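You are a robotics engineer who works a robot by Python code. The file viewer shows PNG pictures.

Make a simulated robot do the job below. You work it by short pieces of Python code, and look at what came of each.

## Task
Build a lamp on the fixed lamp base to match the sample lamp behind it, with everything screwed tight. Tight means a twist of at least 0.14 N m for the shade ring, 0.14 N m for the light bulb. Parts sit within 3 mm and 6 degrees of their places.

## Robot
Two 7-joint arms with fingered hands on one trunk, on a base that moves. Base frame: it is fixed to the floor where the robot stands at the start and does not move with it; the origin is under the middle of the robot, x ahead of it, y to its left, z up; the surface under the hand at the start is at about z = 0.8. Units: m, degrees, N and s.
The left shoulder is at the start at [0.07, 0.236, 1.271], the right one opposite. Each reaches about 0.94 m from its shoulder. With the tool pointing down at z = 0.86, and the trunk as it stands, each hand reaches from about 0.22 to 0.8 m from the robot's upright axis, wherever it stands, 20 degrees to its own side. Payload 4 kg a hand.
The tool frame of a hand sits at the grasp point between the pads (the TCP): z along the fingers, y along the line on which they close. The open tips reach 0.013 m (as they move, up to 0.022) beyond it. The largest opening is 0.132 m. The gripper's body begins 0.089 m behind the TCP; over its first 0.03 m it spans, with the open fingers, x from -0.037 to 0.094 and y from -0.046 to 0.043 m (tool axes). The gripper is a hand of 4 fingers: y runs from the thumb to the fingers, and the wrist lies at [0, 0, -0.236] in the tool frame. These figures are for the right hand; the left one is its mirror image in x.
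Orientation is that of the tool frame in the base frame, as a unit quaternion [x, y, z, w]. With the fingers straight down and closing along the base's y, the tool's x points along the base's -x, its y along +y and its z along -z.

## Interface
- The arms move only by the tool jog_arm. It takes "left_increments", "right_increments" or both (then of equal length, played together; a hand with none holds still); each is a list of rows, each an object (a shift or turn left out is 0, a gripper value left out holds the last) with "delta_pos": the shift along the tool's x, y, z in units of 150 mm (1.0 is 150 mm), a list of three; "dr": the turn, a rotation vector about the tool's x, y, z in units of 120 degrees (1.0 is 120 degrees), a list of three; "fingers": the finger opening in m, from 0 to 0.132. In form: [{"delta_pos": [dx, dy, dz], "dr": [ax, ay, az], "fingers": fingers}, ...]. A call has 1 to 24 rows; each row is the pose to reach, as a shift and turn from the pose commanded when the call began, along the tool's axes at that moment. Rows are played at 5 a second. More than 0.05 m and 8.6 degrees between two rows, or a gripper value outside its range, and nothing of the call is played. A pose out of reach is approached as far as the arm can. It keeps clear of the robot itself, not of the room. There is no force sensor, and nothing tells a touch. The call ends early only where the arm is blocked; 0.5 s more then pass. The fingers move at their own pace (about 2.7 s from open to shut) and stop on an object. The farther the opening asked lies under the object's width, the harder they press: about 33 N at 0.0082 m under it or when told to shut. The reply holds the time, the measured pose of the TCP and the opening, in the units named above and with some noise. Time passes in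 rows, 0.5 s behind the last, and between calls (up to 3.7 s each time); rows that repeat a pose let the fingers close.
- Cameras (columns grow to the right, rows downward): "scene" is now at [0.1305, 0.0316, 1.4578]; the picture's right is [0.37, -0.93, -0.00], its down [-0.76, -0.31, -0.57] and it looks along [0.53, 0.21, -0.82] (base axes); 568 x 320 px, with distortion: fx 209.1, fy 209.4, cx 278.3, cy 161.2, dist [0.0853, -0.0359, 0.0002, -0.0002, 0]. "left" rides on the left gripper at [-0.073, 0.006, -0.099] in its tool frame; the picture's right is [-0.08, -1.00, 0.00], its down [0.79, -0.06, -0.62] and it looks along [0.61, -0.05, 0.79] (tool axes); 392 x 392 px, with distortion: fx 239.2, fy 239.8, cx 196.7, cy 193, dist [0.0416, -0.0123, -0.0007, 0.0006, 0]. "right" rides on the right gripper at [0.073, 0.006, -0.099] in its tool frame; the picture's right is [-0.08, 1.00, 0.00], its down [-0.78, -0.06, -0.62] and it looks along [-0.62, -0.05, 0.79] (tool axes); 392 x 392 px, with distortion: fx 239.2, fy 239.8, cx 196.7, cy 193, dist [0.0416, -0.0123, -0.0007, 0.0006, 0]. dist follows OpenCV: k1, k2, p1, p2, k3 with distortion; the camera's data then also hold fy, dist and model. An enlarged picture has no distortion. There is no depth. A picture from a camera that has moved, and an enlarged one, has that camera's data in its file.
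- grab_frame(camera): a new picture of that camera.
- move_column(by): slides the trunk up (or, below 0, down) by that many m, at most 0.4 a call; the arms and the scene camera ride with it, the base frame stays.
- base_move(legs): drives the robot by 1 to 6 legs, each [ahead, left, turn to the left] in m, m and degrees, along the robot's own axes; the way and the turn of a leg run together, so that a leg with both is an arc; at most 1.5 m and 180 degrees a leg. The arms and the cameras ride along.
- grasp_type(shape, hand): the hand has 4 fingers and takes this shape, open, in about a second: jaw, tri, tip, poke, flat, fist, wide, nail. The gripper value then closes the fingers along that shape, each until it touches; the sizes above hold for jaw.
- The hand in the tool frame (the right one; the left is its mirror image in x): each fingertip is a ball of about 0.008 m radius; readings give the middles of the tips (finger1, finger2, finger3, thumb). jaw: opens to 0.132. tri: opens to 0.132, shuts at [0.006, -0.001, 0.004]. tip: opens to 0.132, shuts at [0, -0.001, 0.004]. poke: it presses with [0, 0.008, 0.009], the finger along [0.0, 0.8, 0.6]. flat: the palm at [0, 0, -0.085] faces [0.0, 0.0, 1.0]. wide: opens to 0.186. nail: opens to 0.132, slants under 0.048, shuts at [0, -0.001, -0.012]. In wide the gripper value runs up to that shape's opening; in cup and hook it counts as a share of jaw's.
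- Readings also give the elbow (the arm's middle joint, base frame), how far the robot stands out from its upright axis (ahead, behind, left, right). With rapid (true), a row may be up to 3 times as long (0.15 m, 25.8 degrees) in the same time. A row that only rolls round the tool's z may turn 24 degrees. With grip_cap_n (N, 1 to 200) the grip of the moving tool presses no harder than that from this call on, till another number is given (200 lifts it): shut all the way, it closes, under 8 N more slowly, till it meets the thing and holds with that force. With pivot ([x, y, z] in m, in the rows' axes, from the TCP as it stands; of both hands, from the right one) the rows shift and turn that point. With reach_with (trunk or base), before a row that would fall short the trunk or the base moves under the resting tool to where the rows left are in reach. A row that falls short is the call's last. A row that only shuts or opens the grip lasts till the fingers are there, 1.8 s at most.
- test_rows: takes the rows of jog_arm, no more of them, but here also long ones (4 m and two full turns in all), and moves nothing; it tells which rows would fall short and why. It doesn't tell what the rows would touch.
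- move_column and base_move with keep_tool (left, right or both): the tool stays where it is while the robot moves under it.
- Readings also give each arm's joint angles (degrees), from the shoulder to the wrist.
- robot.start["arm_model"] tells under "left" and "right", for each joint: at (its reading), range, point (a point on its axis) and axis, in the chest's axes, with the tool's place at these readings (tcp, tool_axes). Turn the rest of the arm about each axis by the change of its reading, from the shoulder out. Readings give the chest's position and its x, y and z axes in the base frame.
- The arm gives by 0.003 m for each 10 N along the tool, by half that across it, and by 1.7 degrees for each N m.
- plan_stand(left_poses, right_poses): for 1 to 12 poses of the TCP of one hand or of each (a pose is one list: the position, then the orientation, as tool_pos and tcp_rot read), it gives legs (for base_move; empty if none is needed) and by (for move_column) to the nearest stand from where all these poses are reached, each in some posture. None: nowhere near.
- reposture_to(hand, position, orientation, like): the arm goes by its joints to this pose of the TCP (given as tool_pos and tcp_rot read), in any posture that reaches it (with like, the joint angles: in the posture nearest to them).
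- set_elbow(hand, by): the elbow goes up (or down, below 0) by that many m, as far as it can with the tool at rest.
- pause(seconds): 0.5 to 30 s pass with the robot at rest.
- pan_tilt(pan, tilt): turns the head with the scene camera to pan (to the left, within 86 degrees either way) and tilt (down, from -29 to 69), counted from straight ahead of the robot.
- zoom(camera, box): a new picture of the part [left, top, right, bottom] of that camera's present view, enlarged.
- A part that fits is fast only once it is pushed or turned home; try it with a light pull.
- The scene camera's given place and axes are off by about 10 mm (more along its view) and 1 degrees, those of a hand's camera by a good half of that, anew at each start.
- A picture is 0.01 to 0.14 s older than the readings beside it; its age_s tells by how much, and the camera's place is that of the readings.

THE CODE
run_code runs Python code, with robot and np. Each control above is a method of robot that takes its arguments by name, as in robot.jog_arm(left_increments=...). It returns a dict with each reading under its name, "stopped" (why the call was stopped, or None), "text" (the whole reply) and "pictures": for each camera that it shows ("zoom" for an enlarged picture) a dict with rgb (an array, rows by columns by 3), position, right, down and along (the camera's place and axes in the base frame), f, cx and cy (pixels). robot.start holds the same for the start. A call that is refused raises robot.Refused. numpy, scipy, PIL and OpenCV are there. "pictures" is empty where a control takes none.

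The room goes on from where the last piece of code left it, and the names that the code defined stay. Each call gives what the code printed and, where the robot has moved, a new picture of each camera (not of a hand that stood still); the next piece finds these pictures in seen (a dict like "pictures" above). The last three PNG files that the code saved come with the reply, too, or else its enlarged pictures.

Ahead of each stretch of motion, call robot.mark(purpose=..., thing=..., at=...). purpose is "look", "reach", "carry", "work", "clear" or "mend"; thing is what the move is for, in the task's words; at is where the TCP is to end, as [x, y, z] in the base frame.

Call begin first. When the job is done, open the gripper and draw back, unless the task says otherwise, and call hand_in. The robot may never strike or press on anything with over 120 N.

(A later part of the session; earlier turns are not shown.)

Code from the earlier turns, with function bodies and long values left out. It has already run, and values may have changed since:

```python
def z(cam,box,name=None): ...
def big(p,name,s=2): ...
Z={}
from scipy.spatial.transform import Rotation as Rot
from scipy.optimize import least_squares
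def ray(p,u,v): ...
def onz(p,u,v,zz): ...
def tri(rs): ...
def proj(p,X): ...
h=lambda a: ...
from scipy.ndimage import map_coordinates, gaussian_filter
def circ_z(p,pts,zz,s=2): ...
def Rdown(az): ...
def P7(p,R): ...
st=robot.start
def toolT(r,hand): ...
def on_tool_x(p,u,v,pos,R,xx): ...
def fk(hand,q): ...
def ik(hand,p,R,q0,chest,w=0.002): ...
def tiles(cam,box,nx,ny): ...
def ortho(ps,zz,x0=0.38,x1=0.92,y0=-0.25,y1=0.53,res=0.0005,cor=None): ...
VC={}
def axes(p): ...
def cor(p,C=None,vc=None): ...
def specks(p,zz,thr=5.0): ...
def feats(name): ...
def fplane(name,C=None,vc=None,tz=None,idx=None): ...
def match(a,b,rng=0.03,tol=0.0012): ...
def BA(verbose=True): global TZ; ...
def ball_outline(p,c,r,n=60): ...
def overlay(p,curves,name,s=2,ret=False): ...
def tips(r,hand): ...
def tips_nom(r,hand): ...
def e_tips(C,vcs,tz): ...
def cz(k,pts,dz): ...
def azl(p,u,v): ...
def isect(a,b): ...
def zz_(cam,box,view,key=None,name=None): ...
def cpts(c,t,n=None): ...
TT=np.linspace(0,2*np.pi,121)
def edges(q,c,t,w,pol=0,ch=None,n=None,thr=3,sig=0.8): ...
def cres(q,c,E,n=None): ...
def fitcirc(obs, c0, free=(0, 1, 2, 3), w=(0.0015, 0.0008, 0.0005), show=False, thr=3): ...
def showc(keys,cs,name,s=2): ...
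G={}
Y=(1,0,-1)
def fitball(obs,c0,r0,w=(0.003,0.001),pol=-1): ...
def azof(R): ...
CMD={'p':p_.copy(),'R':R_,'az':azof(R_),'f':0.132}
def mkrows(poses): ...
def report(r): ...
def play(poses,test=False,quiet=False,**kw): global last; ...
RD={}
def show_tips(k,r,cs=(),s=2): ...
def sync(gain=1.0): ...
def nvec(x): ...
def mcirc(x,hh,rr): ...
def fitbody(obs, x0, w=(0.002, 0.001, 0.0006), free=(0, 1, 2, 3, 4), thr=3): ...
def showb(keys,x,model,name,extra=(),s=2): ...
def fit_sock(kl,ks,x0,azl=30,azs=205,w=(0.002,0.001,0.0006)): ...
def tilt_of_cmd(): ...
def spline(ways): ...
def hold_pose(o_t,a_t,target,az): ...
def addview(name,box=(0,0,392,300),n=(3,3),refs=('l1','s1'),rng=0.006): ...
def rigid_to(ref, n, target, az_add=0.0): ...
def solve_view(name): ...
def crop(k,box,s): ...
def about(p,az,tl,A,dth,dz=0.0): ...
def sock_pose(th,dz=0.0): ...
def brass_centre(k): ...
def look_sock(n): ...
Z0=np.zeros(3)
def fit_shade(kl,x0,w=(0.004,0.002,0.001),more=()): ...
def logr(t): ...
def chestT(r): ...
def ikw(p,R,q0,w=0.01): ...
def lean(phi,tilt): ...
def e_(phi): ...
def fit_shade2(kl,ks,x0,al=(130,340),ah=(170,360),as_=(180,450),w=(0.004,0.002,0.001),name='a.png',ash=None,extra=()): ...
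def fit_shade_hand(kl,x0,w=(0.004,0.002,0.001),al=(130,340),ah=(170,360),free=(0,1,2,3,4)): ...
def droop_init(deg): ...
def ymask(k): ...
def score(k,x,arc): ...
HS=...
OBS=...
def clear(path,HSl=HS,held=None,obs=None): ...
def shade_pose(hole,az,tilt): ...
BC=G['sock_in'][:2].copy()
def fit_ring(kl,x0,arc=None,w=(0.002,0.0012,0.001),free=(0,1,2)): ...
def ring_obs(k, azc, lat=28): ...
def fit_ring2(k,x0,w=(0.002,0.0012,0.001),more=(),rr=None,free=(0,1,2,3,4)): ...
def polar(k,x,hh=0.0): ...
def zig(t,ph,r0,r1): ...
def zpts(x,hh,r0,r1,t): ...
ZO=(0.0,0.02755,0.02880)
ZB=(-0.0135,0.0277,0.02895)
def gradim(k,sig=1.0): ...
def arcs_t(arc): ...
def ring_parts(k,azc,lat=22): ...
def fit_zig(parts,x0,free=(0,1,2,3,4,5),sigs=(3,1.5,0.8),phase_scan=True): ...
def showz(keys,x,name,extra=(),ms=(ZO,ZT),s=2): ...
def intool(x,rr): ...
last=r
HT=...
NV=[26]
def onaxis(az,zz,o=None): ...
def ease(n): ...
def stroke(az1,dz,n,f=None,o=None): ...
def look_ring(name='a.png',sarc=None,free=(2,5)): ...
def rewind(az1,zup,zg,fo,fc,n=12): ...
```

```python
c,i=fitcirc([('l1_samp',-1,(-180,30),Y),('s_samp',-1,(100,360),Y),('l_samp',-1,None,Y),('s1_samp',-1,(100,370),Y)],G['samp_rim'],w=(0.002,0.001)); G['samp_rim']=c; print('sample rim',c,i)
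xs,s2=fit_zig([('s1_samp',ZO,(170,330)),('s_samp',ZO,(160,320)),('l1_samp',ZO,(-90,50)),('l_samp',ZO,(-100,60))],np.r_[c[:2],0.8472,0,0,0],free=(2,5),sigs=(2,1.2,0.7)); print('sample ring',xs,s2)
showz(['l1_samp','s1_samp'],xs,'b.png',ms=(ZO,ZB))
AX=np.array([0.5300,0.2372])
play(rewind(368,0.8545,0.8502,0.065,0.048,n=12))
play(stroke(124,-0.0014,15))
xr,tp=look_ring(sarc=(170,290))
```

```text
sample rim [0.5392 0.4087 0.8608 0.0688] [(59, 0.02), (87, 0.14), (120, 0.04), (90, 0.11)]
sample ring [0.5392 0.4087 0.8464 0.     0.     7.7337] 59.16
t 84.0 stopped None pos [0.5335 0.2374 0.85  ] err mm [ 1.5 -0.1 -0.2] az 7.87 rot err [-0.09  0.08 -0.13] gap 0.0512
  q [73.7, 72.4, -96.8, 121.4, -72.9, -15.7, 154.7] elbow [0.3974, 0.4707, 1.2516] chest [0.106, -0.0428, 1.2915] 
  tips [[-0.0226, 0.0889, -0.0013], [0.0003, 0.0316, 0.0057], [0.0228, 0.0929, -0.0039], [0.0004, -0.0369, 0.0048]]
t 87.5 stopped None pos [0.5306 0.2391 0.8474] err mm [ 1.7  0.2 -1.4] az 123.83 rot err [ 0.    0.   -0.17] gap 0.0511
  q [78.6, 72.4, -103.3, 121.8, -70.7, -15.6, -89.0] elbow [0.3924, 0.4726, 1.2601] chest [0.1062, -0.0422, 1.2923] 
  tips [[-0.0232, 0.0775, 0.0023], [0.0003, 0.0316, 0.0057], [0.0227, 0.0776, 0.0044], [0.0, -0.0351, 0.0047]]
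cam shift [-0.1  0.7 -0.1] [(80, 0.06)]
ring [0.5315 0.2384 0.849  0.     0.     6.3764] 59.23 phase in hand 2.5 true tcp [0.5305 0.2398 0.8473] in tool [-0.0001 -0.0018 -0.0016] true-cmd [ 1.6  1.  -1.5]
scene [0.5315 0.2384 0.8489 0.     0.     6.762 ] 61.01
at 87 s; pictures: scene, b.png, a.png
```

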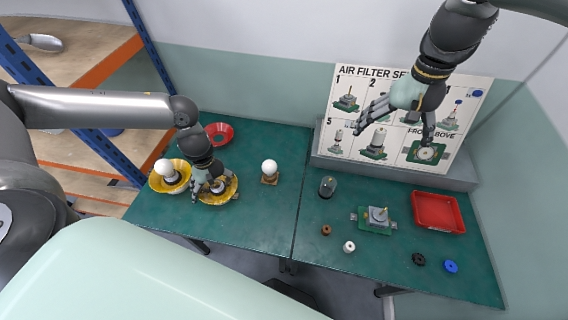

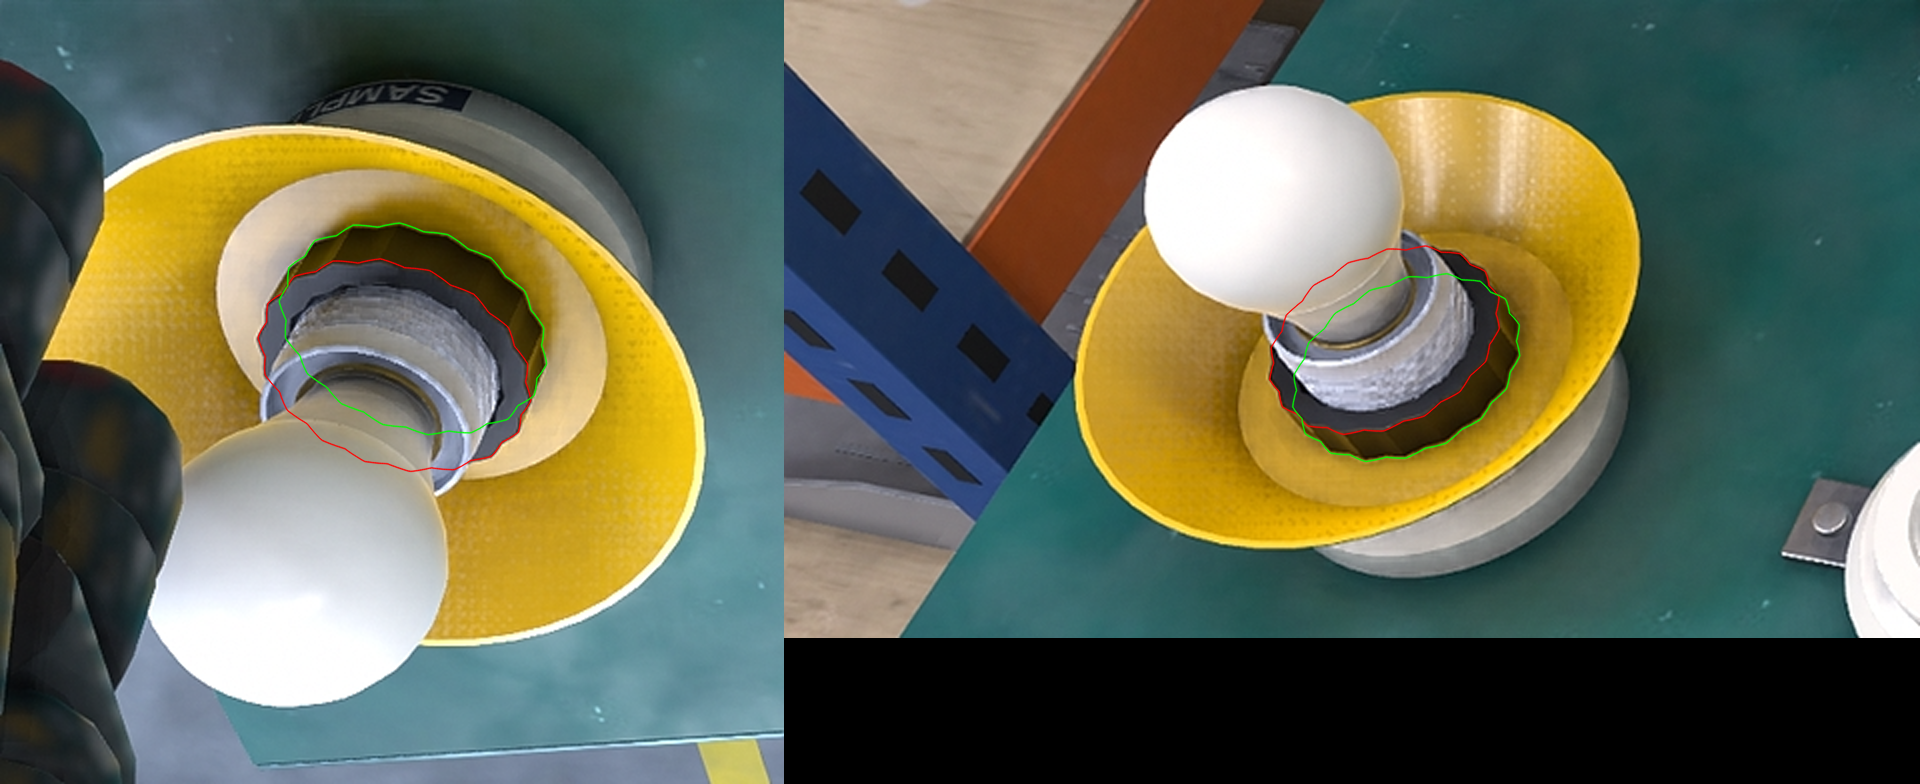

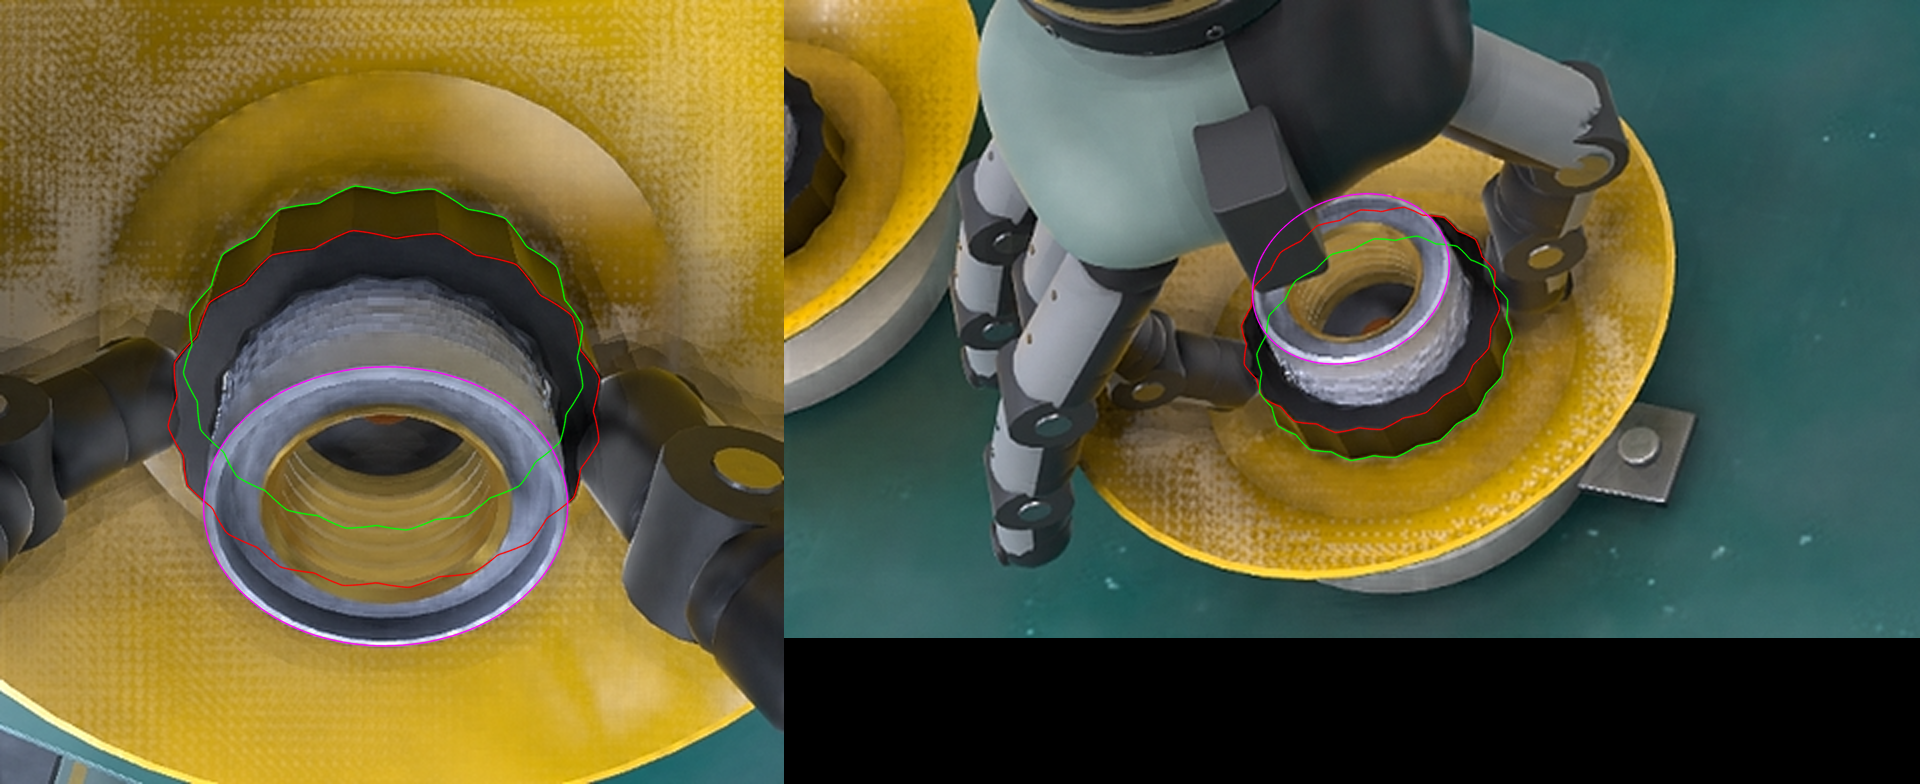

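```python
play(rewind(368,0.8545,0.8497,0.065,0.048,n=12))
play(stroke(124,-0.0009,15))
xr,tp=look_ring(sarc=(170,290))
```

```text
Traceback (most recent call last):
  File "code70", line 2, in <module>
    play(rewind(368,0.8545,0.8497,0.065,0.048,n=12))
    ~~~~^^^^^^^^^^^^^^^^^^^^^^^^^^^^^^^^^^^^^^^^^^^^
  File "code17", line 30, in play
    r=robot.jog_arm(left_increments=rows,**kw); last=r
Refused: row 14 steps farther than a row can; nothing moved
at 87 s; pictures: scene
```

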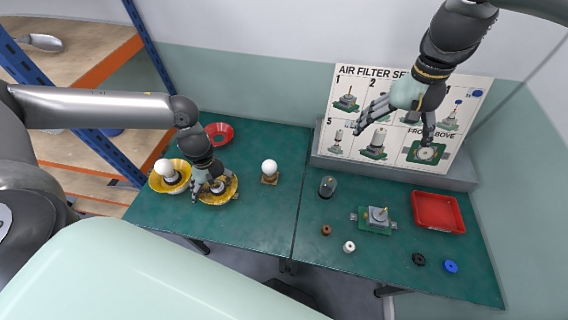

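```python
def rewind(az1,zup,zg,fo,fc,n=12):
    az0=CMD['az']; z0=CMD['p'][2]
    ps=[(onaxis(az0,z0+(zup-z0)*0.5),az0,fo-0.004),(onaxis(az0,zup),az0,fo)]
    for i,s in enumerate(ease(n)):
        a=az0+(az1-az0)*s; zz=zup-min(0.0015*max(i-(n-3),0),zup-zg)
        ps.append((onaxis(a,zz),a,fo))
    ps+=[(onaxis(az1,zg),az1,fo-0.006),(onaxis(az1,zg),az1,fc)]
    return ps
play(rewind(368,0.8542,0.8497,0.065,0.048,n=12))
play(stroke(124,-0.0009,15))
xr,tp=look_ring(sarc=(170,290))
```

```text
t 91.9 stopped None pos [0.5321 0.2372 0.8492] err mm [ 0.1 -0.3 -0.5] az 7.87 rot err [-0.09  0.08 -0.13] gap 0.0519
  q [72.5, 72.2, -95.4, 121.3, -73.4, -15.9, 154.9] elbow [0.3973, 0.47, 1.2458] chest [0.1058, -0.0421, 1.2911] 
  tips [[-0.0233, 0.091, -0.0021], [0.0003, 0.0316, 0.0057], [0.0236, 0.0903, -0.002], [0.0012, -0.0365, 0.0026]]
t 95.3 stopped None pos [0.5304 0.2398 0.8486] err mm [ 1.5  0.9 -0.2] az 123.97 rot err [ 0.1  -0.33 -0.03] gap 0.0513
  q [77.7, 72.3, -103.1, 121.8, -70.2, -16.5, -88.9] elbow [0.3971, 0.4716, 1.2613] chest [0.1062, -0.0424, 1.2976] 
  tips [[-0.023, 0.0887, -0.0006], [0.0003, 0.0316, 0.0057], [0.0235, 0.0814, 0.0028], [-0.0001, -0.0365, 0.004]]
cam shift [-0.   0.5  1.1] [(80, 0.07)]
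ring [0.5315 0.2384 0.8474 0.     0.     3.1819] 54.43 phase in hand 19.2 true tcp [0.5304 0.2403 0.8497] in tool [ 0.0001 -0.0022  0.0023] true-cmd [1.5 1.4 0.9]
scene [0.5315 0.2384 0.8477 0.     0.     3.6764] 58.22
at 95 s; pictures: scene, a.png
```

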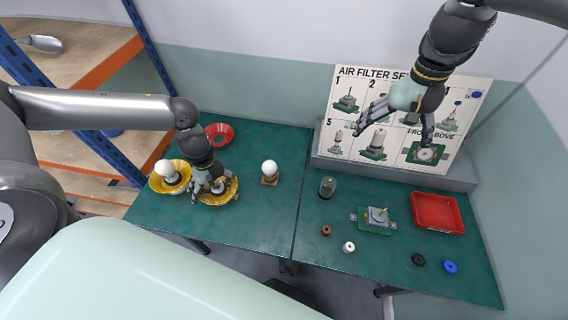

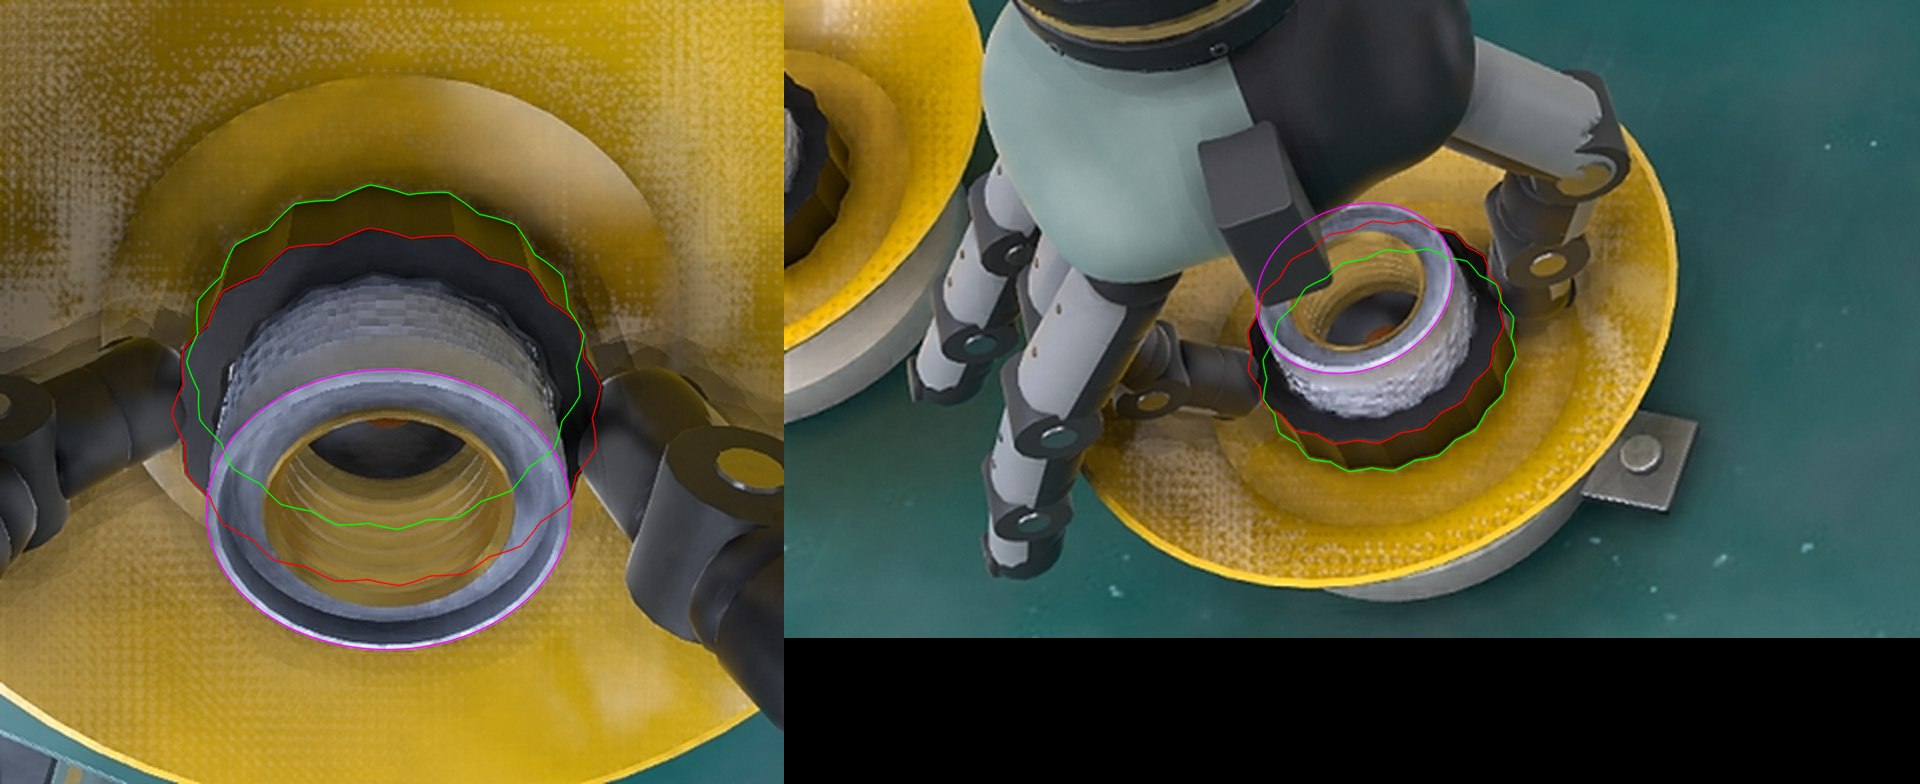

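```python
play(rewind(368,0.8540,0.8485,0.065,0.048,n=12),grip_cap_n=12)
def lag():
    p=last['pictures'].get('left') if last.get('pictures') else None
    if p is None: p=robot.grab_frame(camera='left')['pictures']['left']
    # yaw of the tool from the camera's given axes (finer than the quaternion)
    M=np.c_[p['right'],p['down'],p['along']]; M0=np.c_[st['pictures']['left']['right'],st['pictures']['left']['down'],st['pictures']['left']['along']]
    Rr=Rot.from_matrix(M)*Rot.from_matrix(M0).inv()*Rot.from_quat(st['left_tcp_rot'])
    return round(float((azof(Rr)-CMD['az']+180)%360-180),2)
print('lag',lag())
play(stroke(248,-0.0004,9)); print('lag',lag())
xr,tp=look_ring()
```

```text
t 99.1 stopped None pos [0.5309 0.2388 0.8484] err mm [-1.1  1.3 -0.1] az 7.87 rot err [-0.09  0.08 -0.13] gap 0.0523
  q [68.6, 72.3, -92.2, 120.7, -73.4, -16.9, 154.0] elbow [0.3916, 0.4695, 1.2473] chest [0.1062, -0.0434, 1.2977] 
  tips [[-0.0225, 0.0899, -0.0017], [-0.0001, 0.0326, 0.0047], [0.0228, 0.0895, -0.0016], [-0.0001, -0.0361, 0.0031]]
lag -0.28
t 101.3 stopped None pos [0.5301 0.2363 0.849 ] err mm [0.8 1.  0.9] az 248.21 rot err [0.25 0.07 0.21] gap 0.0513
  q [71.2, 71.7, -95.9, 121.0, -72.3, -17.3, 35.3] elbow [0.3938, 0.4689, 1.2538] chest [0.1057, -0.0436, 1.3001] 
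  tips [[-0.0228, 0.0773, 0.0038], [0.0005, 0.0318, 0.0051], [0.0233, 0.0784, 0.0025], [0.0003, -0.0363, 0.003]]
lag 0.3
cam shift [ 1.2 -0.7 -0.4] [(77, 0.01)]
ring [0.5315 0.2384 0.8471 0.     0.     9.102 ] 56.41 phase in hand 0.9 true tcp [0.5313 0.2356 0.8486] in tool [-0.0009 -0.0026  0.0015] true-cmd [2.1 0.3 0.5]
at 101 s; pictures: scene, left, a.png
```

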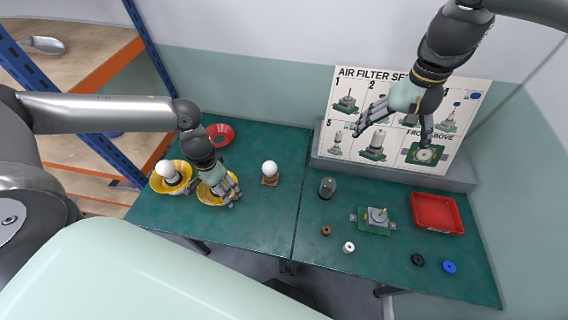

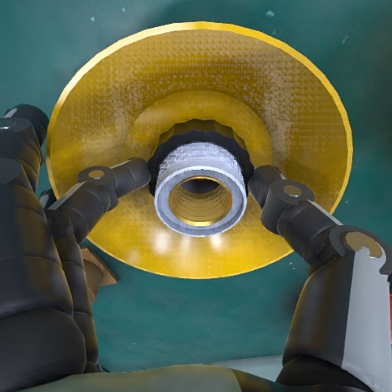

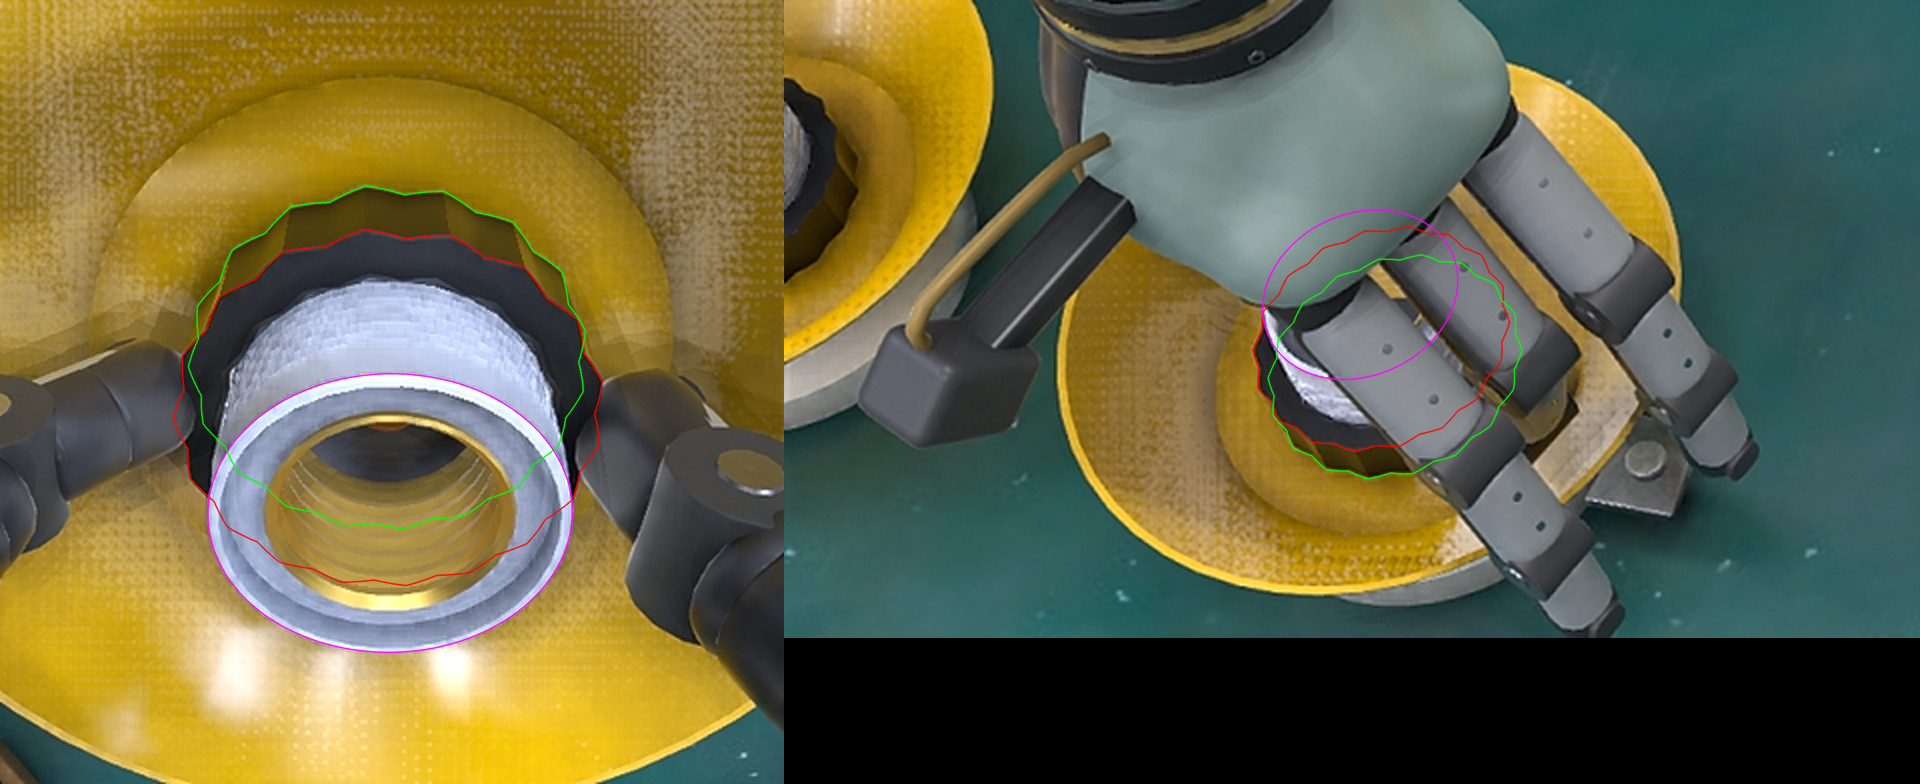

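```python
play(stroke(233,0,4)); print('lag',lag())
xr,tp=look_ring()
```

```text
t 102.3 stopped None pos [0.5302 0.2363 0.8487] err mm [1.4 0.7 0.6] az 234.0 rot err [0.22 0.29 1.  ] gap 0.0518
  q [71.1, 71.6, -95.8, 120.8, -72.3, -17.1, 21.0] elbow [0.3938, 0.4689, 1.2538] chest [0.1056, -0.0438, 1.3001] 
  tips [[-0.0228, 0.0773, 0.0038], [0.0005, 0.0318, 0.0051], [0.0233, 0.0784, 0.0025], [-0.001, -0.0366, 0.0042]]
lag 1.13
cam shift [ 0.5 -1.4  0.5] [(79, 0.04)]
ring [0.5315 0.2384 0.8471 0.     0.     9.3375] 55.77 phase in hand 15.3 true tcp [0.5307 0.2349 0.8492] in tool [-0.0014 -0.0033  0.0022] true-cmd [ 1.9 -0.7  1.1]
at 102 s; pictures: scene, left, a.png
```

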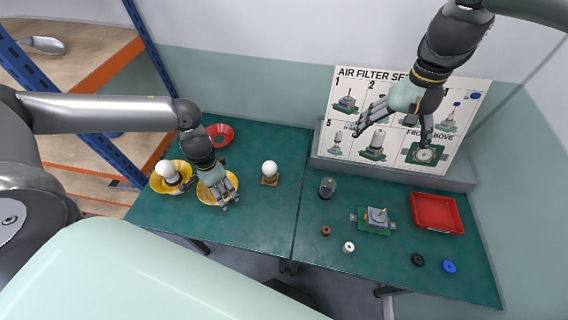

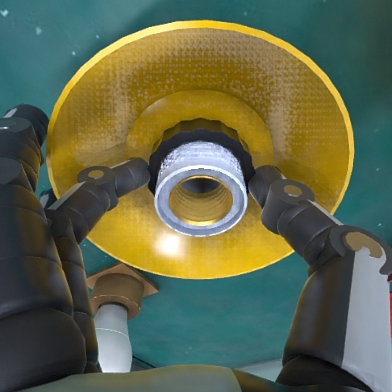

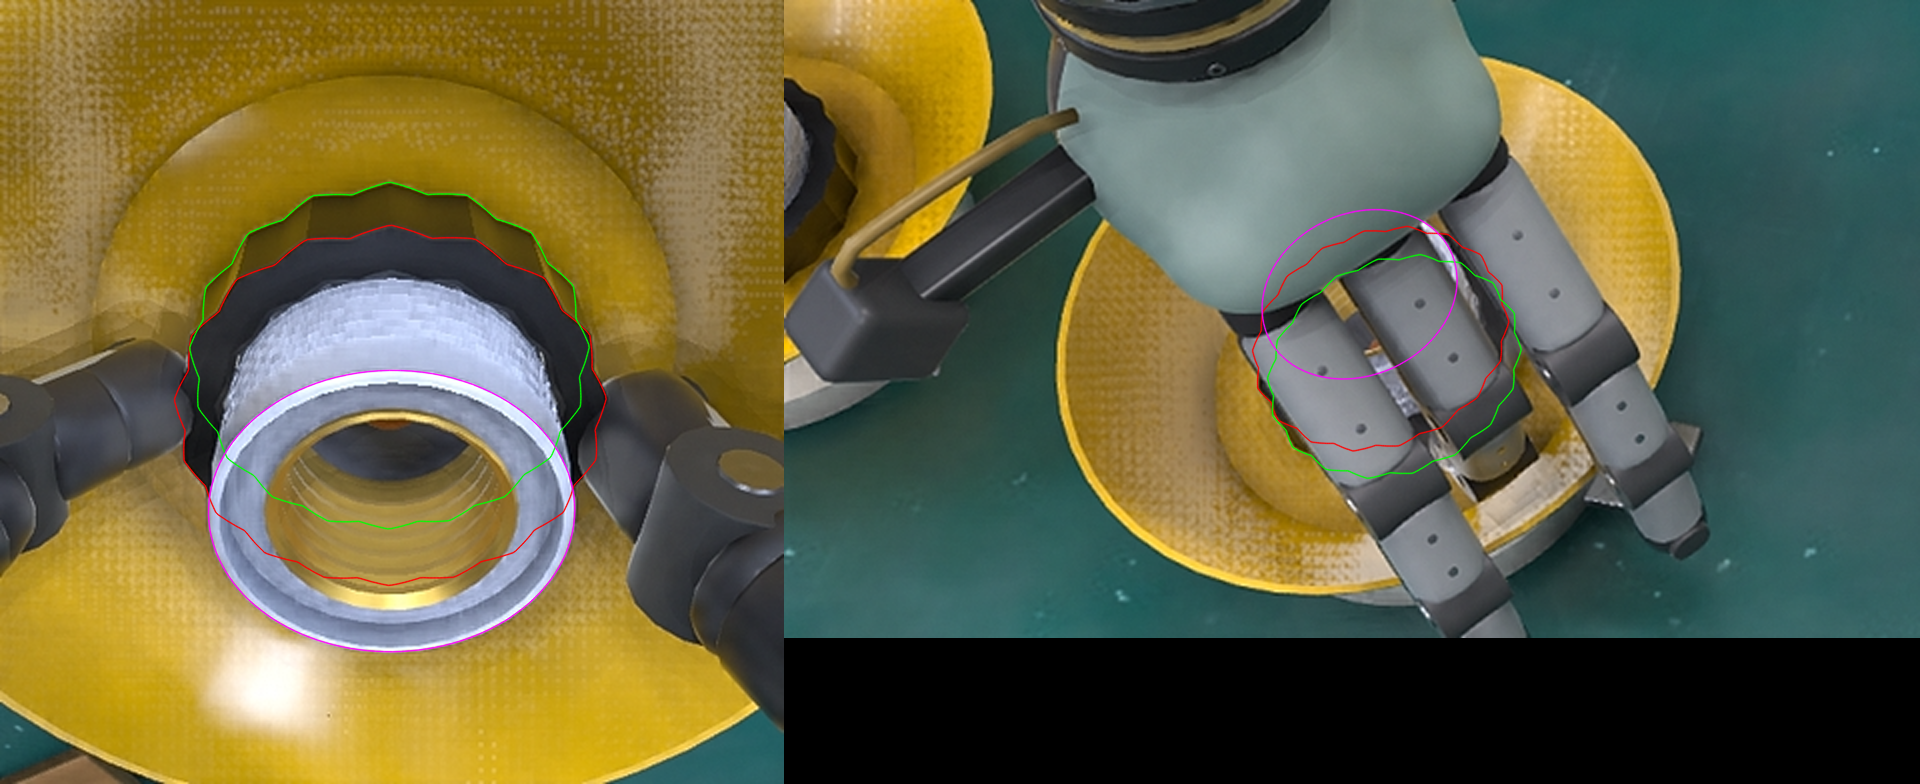

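```python
BU=G['bulb']; p0=CMD['p']
robot.mark(purpose='clear',thing='shade ring',at=[float(p0[0]),float(p0[1]),0.92])
tg=np.r_[BU[:2]-[0.0012,0.0003],0.8785]-Rdown(300).apply([0,-0.0015,0])
rel=[(p0+[0,0,0.002],233.5,0.061),(p0+[0,0,0.006],233.5,0.065)]
save=dict(CMD); CMD.update(p=p0+[0,0,0.006],f=0.065,az=233.5,R=Rdown(233.5))
rest=spline([(4,p0+[0.003,-0.004,0.06],243,0.068,Z0),(7,[0.565,0.185,0.935],262,0.072),(12,[tg[0]-0.003,tg[1]+0.005,0.93],296,0.072),(14,[tg[0],tg[1],0.908],300,0.072),(18,tg,300,0.070)])
CMD.update(save)
path=[(a,b,c,Rot.identity()) for a,b,c in rel]+rest
HO=[((0,-0.045,0.004),.0095),((0,-0.047,-0.022),.012),((0,-0.058,-0.052),.014),((0,0.044,0.005),.008),((0,0.058,-0.05),.013)]+[((sx*0.023,y_,z_),.01) for sx in(-1,1) for y_,z_ in((0.101,-0.01),(0.087,-0.03),(0.066,-0.055))]+HS[3:]
clear(path[:15],HSl=HO); clear(path,HSl=HO)
r=play(path,test=True)
Rs=[CMD['R']]+[p[3]*Rdown(p[1]) for p in path]; mx=max(np.degrees((a.inv()*b).magnitude()) for a,b in zip(Rs,Rs[1:]))
```

```text
rows 18 max step 0.03 8.0
{'sample bulb': (0.087, 2, 2), 'sample rim': (0.057, 0, 1), 'bulb': (0.019, 11, 3), 'red': (0.153, 0, 2), 'post': (0.057, 7, 16)} last q [ 84.  42. -94. 103. -83.  -6.  99.] 0.0 max turn 8.0
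{'sample bulb': (0.087, 2, 2), 'sample rim': (0.057, 0, 1), 'bulb': (0.007, 19, 0), 'red': (0.153, 0, 2), 'post': (0.057, 7, 16)} last q [ 81.  41. -96. 100. -79.  -9.  98.] 0.0 max turn 8.0
every row is in reach
left fingertips at the last pose, as now bent (base frame): [[0.65, -0.001, 0.874], [0.647, 0.05, 0.873], [0.69, 0.022, 0.875], [0.613, 0.11, 0.874]]
at 102 s; pictures: scene
```

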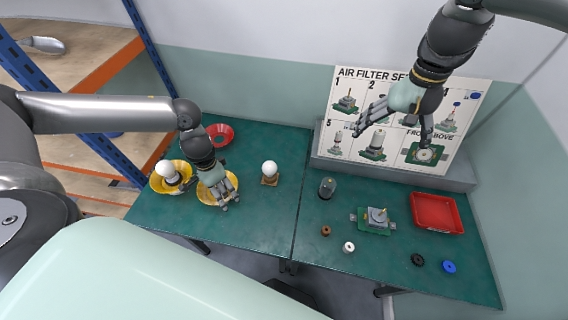

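```python
play(path[:2],quiet=True)
robot.mark(purpose='reach',thing='light bulb',at=[float(v) for v in tg])
play(path[2:])
zz_('left',[70,40,330,300],'l40','l40_bulb'); zz_('scene',[190,166,244,212],'s1','s40_lamp')
pos,R=toolT(last,'left')
def fitball1(k,c0,r0,arcs,w=(0.004,0.0015,0.0008)):
    q=cor(Z[k]); g=gaussian_filter(Z[k]['rgb'].astype(float).min(2),0.8); c=np.array(c0,float)
    for ww in w:
        uv=ball_outline(q,c,r0,181); cc=proj(q,c)[0]; nn=uv-cc; nn/=np.linalg.norm(nn,axis=1)[:,None]
        ang=np.degrees(np.arctan2(-nn[:,1],nn[:,0]))%360; m=np.zeros(len(ang),bool)
        for a,b in arcs: m|=((ang-a)%360)<=(b-a)
        uv=uv[m]; nn=nn[m]; W=max(2,ww*q['f']/np.linalg.norm(c-q['position'])); s=np.arange(-W,W,0.25); P=uv[:,None]+nn[:,None]*s[None,:,None]
        Gd=np.abs(np.gradient(map_coordinates(g,[P[...,1],P[...,0]],order=3,mode='nearest'),0.25,axis=1)); kk=Gd.argmax(1); ok=Gd.max(1)>3
        D=np.array([ray(q,*e_)[1] for e_ in (uv+nn*s[kk][:,None])[ok]])
        sol=least_squares(lambda x:np.linalg.norm(np.cross(x-q['position']*1000,D),axis=1)-r0*1000,c*1000,loss='cauchy',f_scale=0.15); c=sol.x/1000
    return c,(len(D),round(float(np.median(np.abs(sol.fun))),2))
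cb,i=fitball1('l40_bulb',BU[:3],0.0273,[(130,410)]); print(cb,i,'in tool',R.inv().apply(cb-pos))
q=cor(Z['l40_bulb']); overlay(q,[ball_outline(q,cb,0.0273)]+[ball_outline(q,c,0.008) for c in tips(last,'left')],'a.png')
xs,s2=fit_zig([('s40_lamp',ZO,(130,320)),('s40_lamp',ZB,(165,275))],np.r_[BC,0.847,0,0,9],free=(2,5),sigs=(1.5,0.7),phase_scan=False); print('ring',xs,s2)
x40,i=fitbody([('s40_lamp',0,0.0687,-1,None,Y)],np.r_[BC,0.8613,0,0],w=(0.003,0.002,0.001),free=(0,1,3,4)); print('shade',x40,i,np.degrees(x40[3:]))
big(Z['s40_lamp'],'b.png')
```

```text
t 107.1 stopped None pos [0.6319 0.0772 0.8781] err mm [ 1.1 -0.1 -0.4] az 300.13 rot err [ 0.14 -0.08  0.13] gap 0.0706
  q [80.8, 41.6, -95.2, 101.4, -80.2, -9.2, 99.6] elbow [0.5196, 0.3336, 1.2457] chest [0.1072, -0.0435, 1.2946] 
  tips [[-0.0236, 0.1007, -0.0101], [0.0002, 0.0435, 0.0048], [0.0228, 0.1027, -0.0115], [-0.0002, -0.0451, 0.0039]]
[0.6306 0.0781 0.8745] (141, 0.08) in tool [-0.0007 -0.0014  0.0036]
ring [0.5315 0.2384 0.8471 0.     0.     9.6742] 64.36
shade [0.5312 0.2373 0.8613 0.0006 0.0003] [(120, 0.01)] [0.0367 0.0161]
at 107 s; pictures: scene, left, a.png, b.png
```

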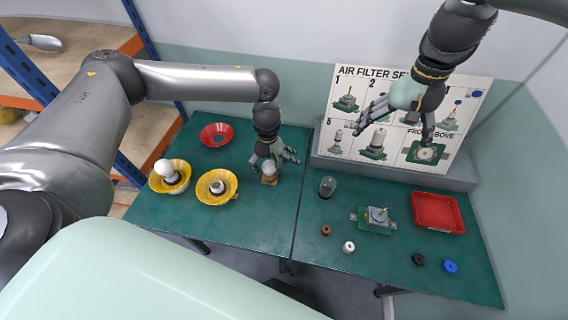

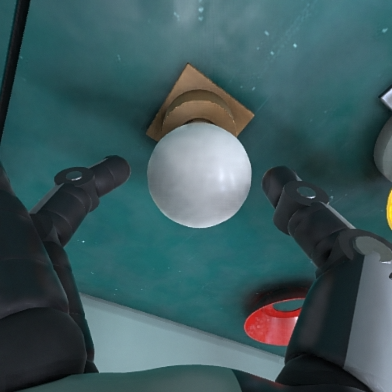

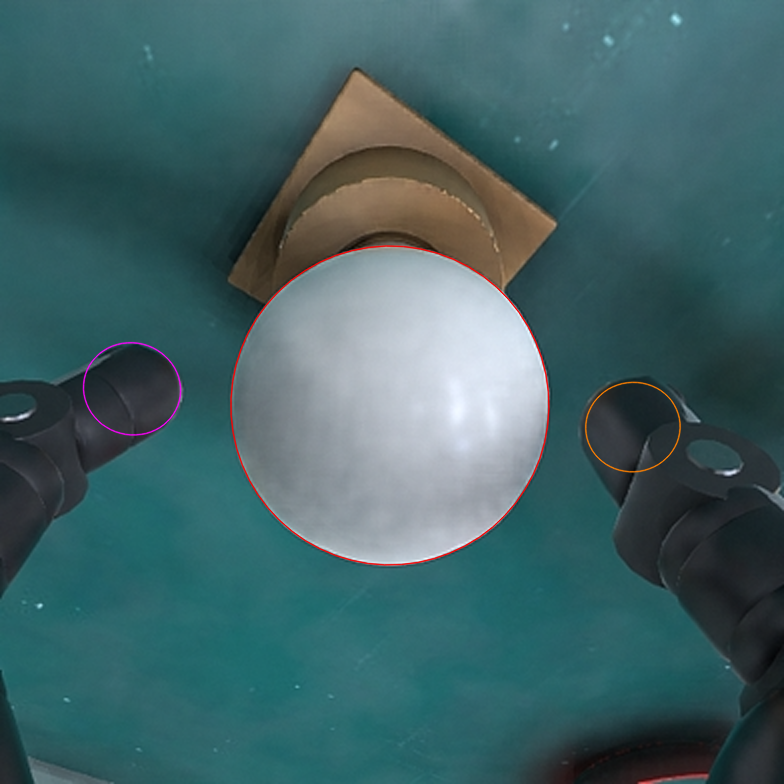

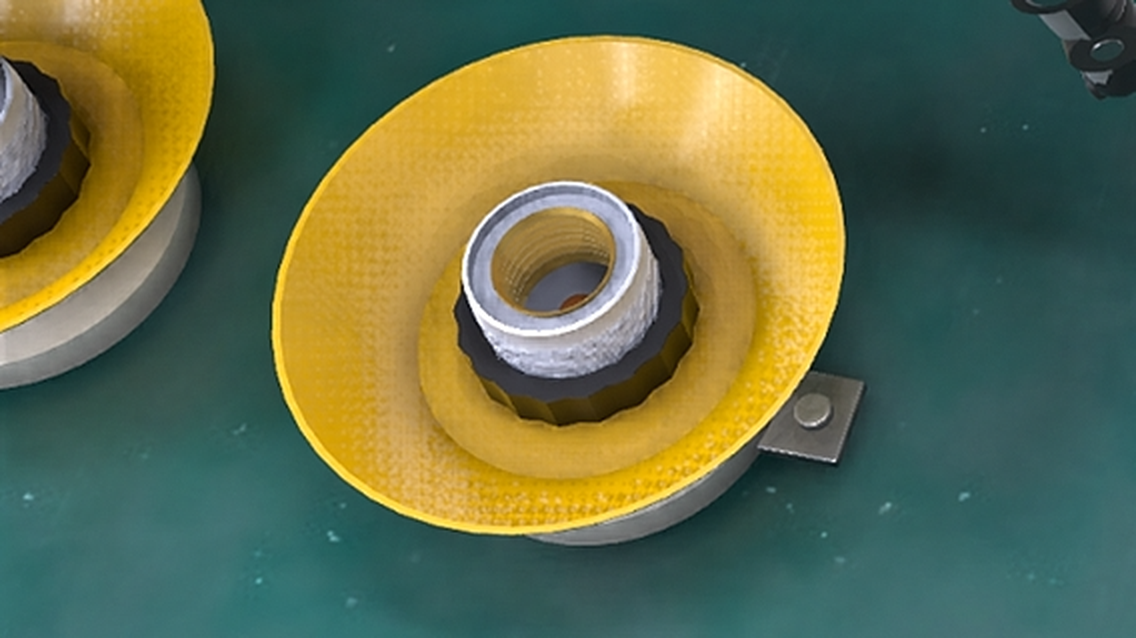

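```python
g=CMD['p']+[0,0,-0.0015]
play([(g,300,0.063),(g,300,0.055),(g,300,0.045)],grip_cap_n=10)
zz_('left',[70,40,330,300],'l41','l41_bulb'); pos,R=toolT(last,'left')
cb,i=fitball1('l41_bulb',cb,0.0273,[(215,325),(35,145)]); print(cb,i,'in tool',R.inv().apply(cb-pos))
robot.mark(purpose='carry',thing='light bulb',at=[float(BC[0]),float(BC[1]),0.92])
play(spline([(3,g+[0,0,0.013],300)]))
zz_('left',[70,40,330,300],'l42','l42_bulb'); pos,R=toolT(last,'left')
cb,i=fitball1('l42_bulb',pos+R.apply([-0.0007,-0.0014,0.002]),0.0273,[(215,325),(35,145)]); print(cb,i,'in tool',R.inv().apply(cb-pos))
q=cor(Z['l42_bulb']); overlay(q,[ball_outline(q,cb,0.0273)]+[ball_outline(q,c,0.008) for c in tips(last,'left')],'a.png')
zz_('scene',[245,148,295,192],'s1','s42_bulb','b.png');
```

```text
t 109.0 stopped None pos [0.6321 0.0777 0.8778] err mm [1.3 0.4 0.8] az 300.02 rot err [ 0.14 -0.08  0.02] gap 0.0507
  q [81.3, 41.5, -96.8, 101.4, -79.0, -9.1, 99.7] elbow [0.521, 0.3315, 1.2519] chest [0.1065, -0.0442, 1.2968] 
  tips [[-0.0224, 0.0916, -0.0036], [0.0004, 0.0315, 0.0046], [0.0229, 0.0904, -0.0024], [-0.0007, -0.0357, 0.0032]]
[0.6288 0.0793 0.8759] (110, 0.06) in tool [-0.0021 -0.003   0.0019]
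rows 3 max step 0.0063 0.0
t 110.1 stopped None pos [0.632  0.0775 0.8891] err mm [ 1.2  0.2 -0.9] az 300.02 rot err [ 0.14 -0.08  0.02] gap 0.0507
  q [87.8, 41.4, -102.3, 103.6, -77.0, -5.1, 102.0] elbow [0.5241, 0.3293, 1.2691] chest [0.1072, -0.0438, 1.289] 
  tips [[-0.0228, 0.0764, 0.0042], [0.0004, 0.0315, 0.0046], [0.0229, 0.077, 0.0038], [-0.0007, -0.0357, 0.0032]]
[0.6297 0.0788 0.8875] (110, 0.07) in tool [-0.0014 -0.0023  0.0016]
at 110 s; pictures: scene, left, a.png, b.png
```

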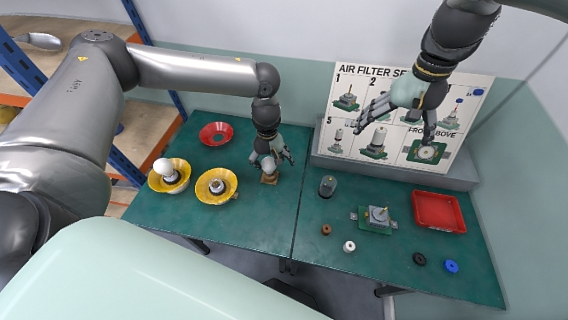

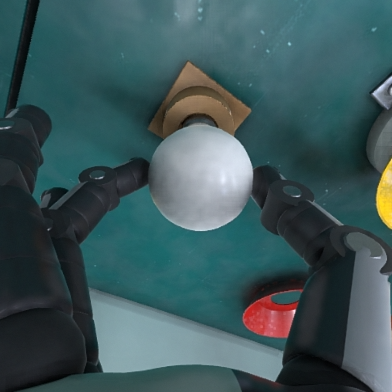

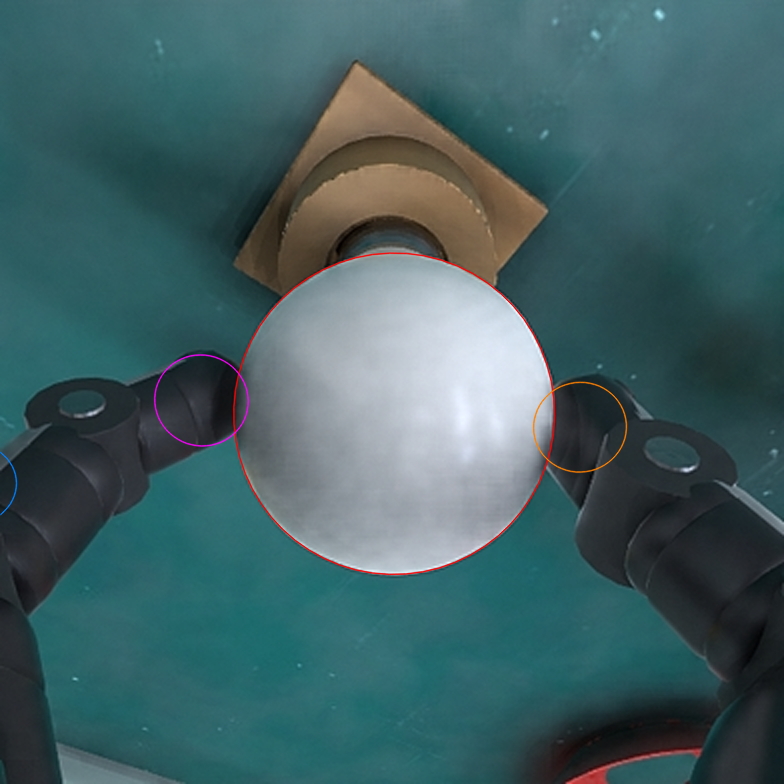

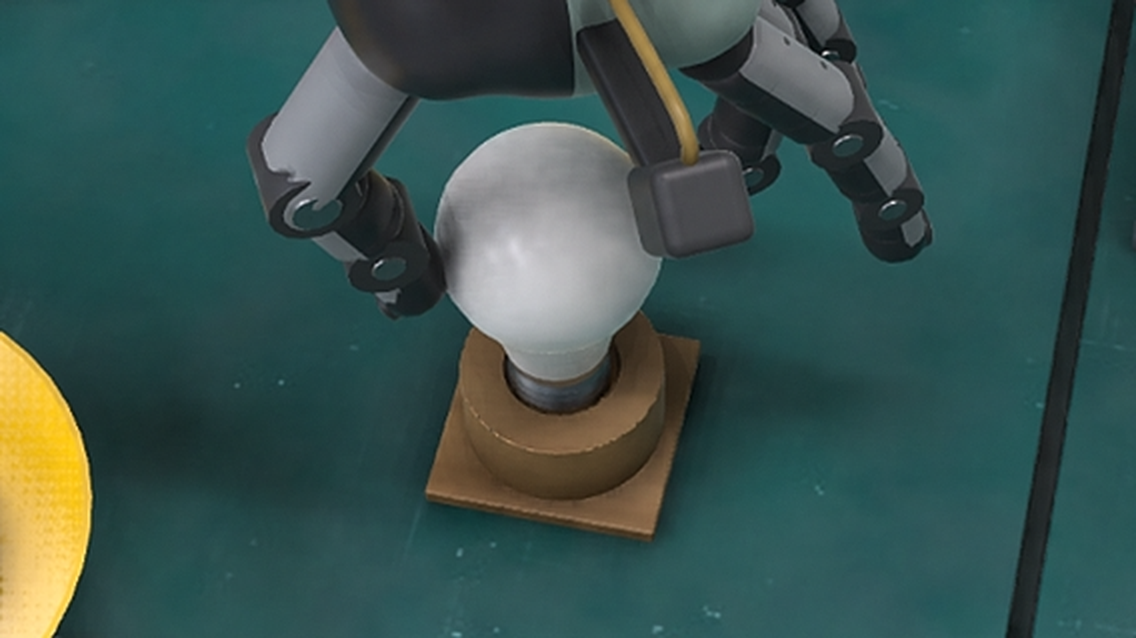

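```python
O_B=np.array([-0.0004,-0.0014,0.0016])
p0=CMD['p']; pe=np.r_[AX+[0,0.0003],0.9455]-Rdown(368).apply(O_B)
path=spline([(3,p0+[0,0,0.024],300),(7,p0+[-0.016,0.026,0.058],314),(13,[pe[0]+0.012,pe[1]-0.02,0.953],358),(16,pe,368)])
Rs=[CMD['R']]+[p[3]*Rdown(p[1]) for p in path]; mx=max(np.degrees((a.inv()*b).magnitude()) for a,b in zip(Rs,Rs[1:]))
print([np.round(p[0]-p0,3).tolist() for p in path[:6]])
clear(path,HSl=HT,obs={k:v for k,v in dict(OBS,lamp=(cpts([*BC,0.861,0.0687],TT),0.)).items() if k!='bulb'},held=[O_B+[0.013*np.cos(t),0.013*np.sin(t),0.07] for t in TT[::10]])
r=play(path,test=True)
if 'every row is in reach' in r['text'] and mx<8.55: play(path)
```

```text
rows 16 max step 0.0277 8.6
[[0.0, 0.0, 0.004], [0.0, 0.0, 0.014], [0.0, 0.0, 0.024], [-0.001, 0.002, 0.034], [-0.005, 0.008, 0.044], [-0.01, 0.017, 0.053]]
{'sample bulb': (0.12, 15, 8), 'sample rim': (0.092, 15, 24), 'red': (0.147, 15, 8), 'post': (0.056, 11, 16), 'lamp': (0.02, 10, 26)} last q [  96.   75. -102.  129.  -84.   -3.  162.] 0.0 max turn 8.6
every row is in reach
left fingertips at the last pose, as now bent (base frame): [[0.611, 0.226, 0.942], [0.562, 0.243, 0.941], [0.605, 0.272, 0.943], [0.496, 0.233, 0.943]]
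at 110 s; pictures: scene
```

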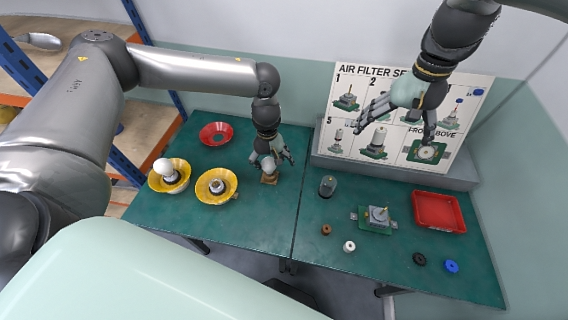

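```python
pe=np.r_[AX+[0,0.0003],0.9455]-Rdown(365).apply(O_B)
path=spline([(3,p0+[0,0,0.024],300),(7,p0+[-0.014,0.023,0.057],313),(14,[pe[0]+0.011,pe[1]-0.018,0.953],357),(17,pe,365)])
play(path)
zz_('left',[70,20,330,280],'l43','l43_bulb','a.png'); zz_('scene',[182,152,242,206],'s1','s43_bulb','b.png')
pos,R=toolT(last,'left')
cb,i=fitball1('l43_bulb',pos+R.apply([-0.0014,-0.0023,0.0016]),0.0273,[(215,325),(35,145)]); print(cb,i,'in tool',R.inv().apply(cb-pos))
```

```text
rows 17 max step 0.0253 7.5
t 113.9 stopped None pos [0.5324 0.2381 0.9466] err mm [ 1.   0.1 -0.5] az 5.11 rot err [0.16 0.01 0.11] gap 0.0509
  q [112.2, 73.4, -120.8, 130.6, -78.8, -1.6, 160.5] elbow [0.3874, 0.4765, 1.3195] chest [0.1057, -0.0415, 1.2856] 
  tips [[-0.0228, 0.0764, 0.0042], [0.0004, 0.0315, 0.0046], [0.0229, 0.077, 0.0038], [-0.0007, -0.0357, 0.0032]]
[0.5294 0.2383 0.9461] (110, 0.07) in tool [ 0.0004 -0.003   0.0005]
at 114 s; pictures: scene, left, a.png, b.png
```

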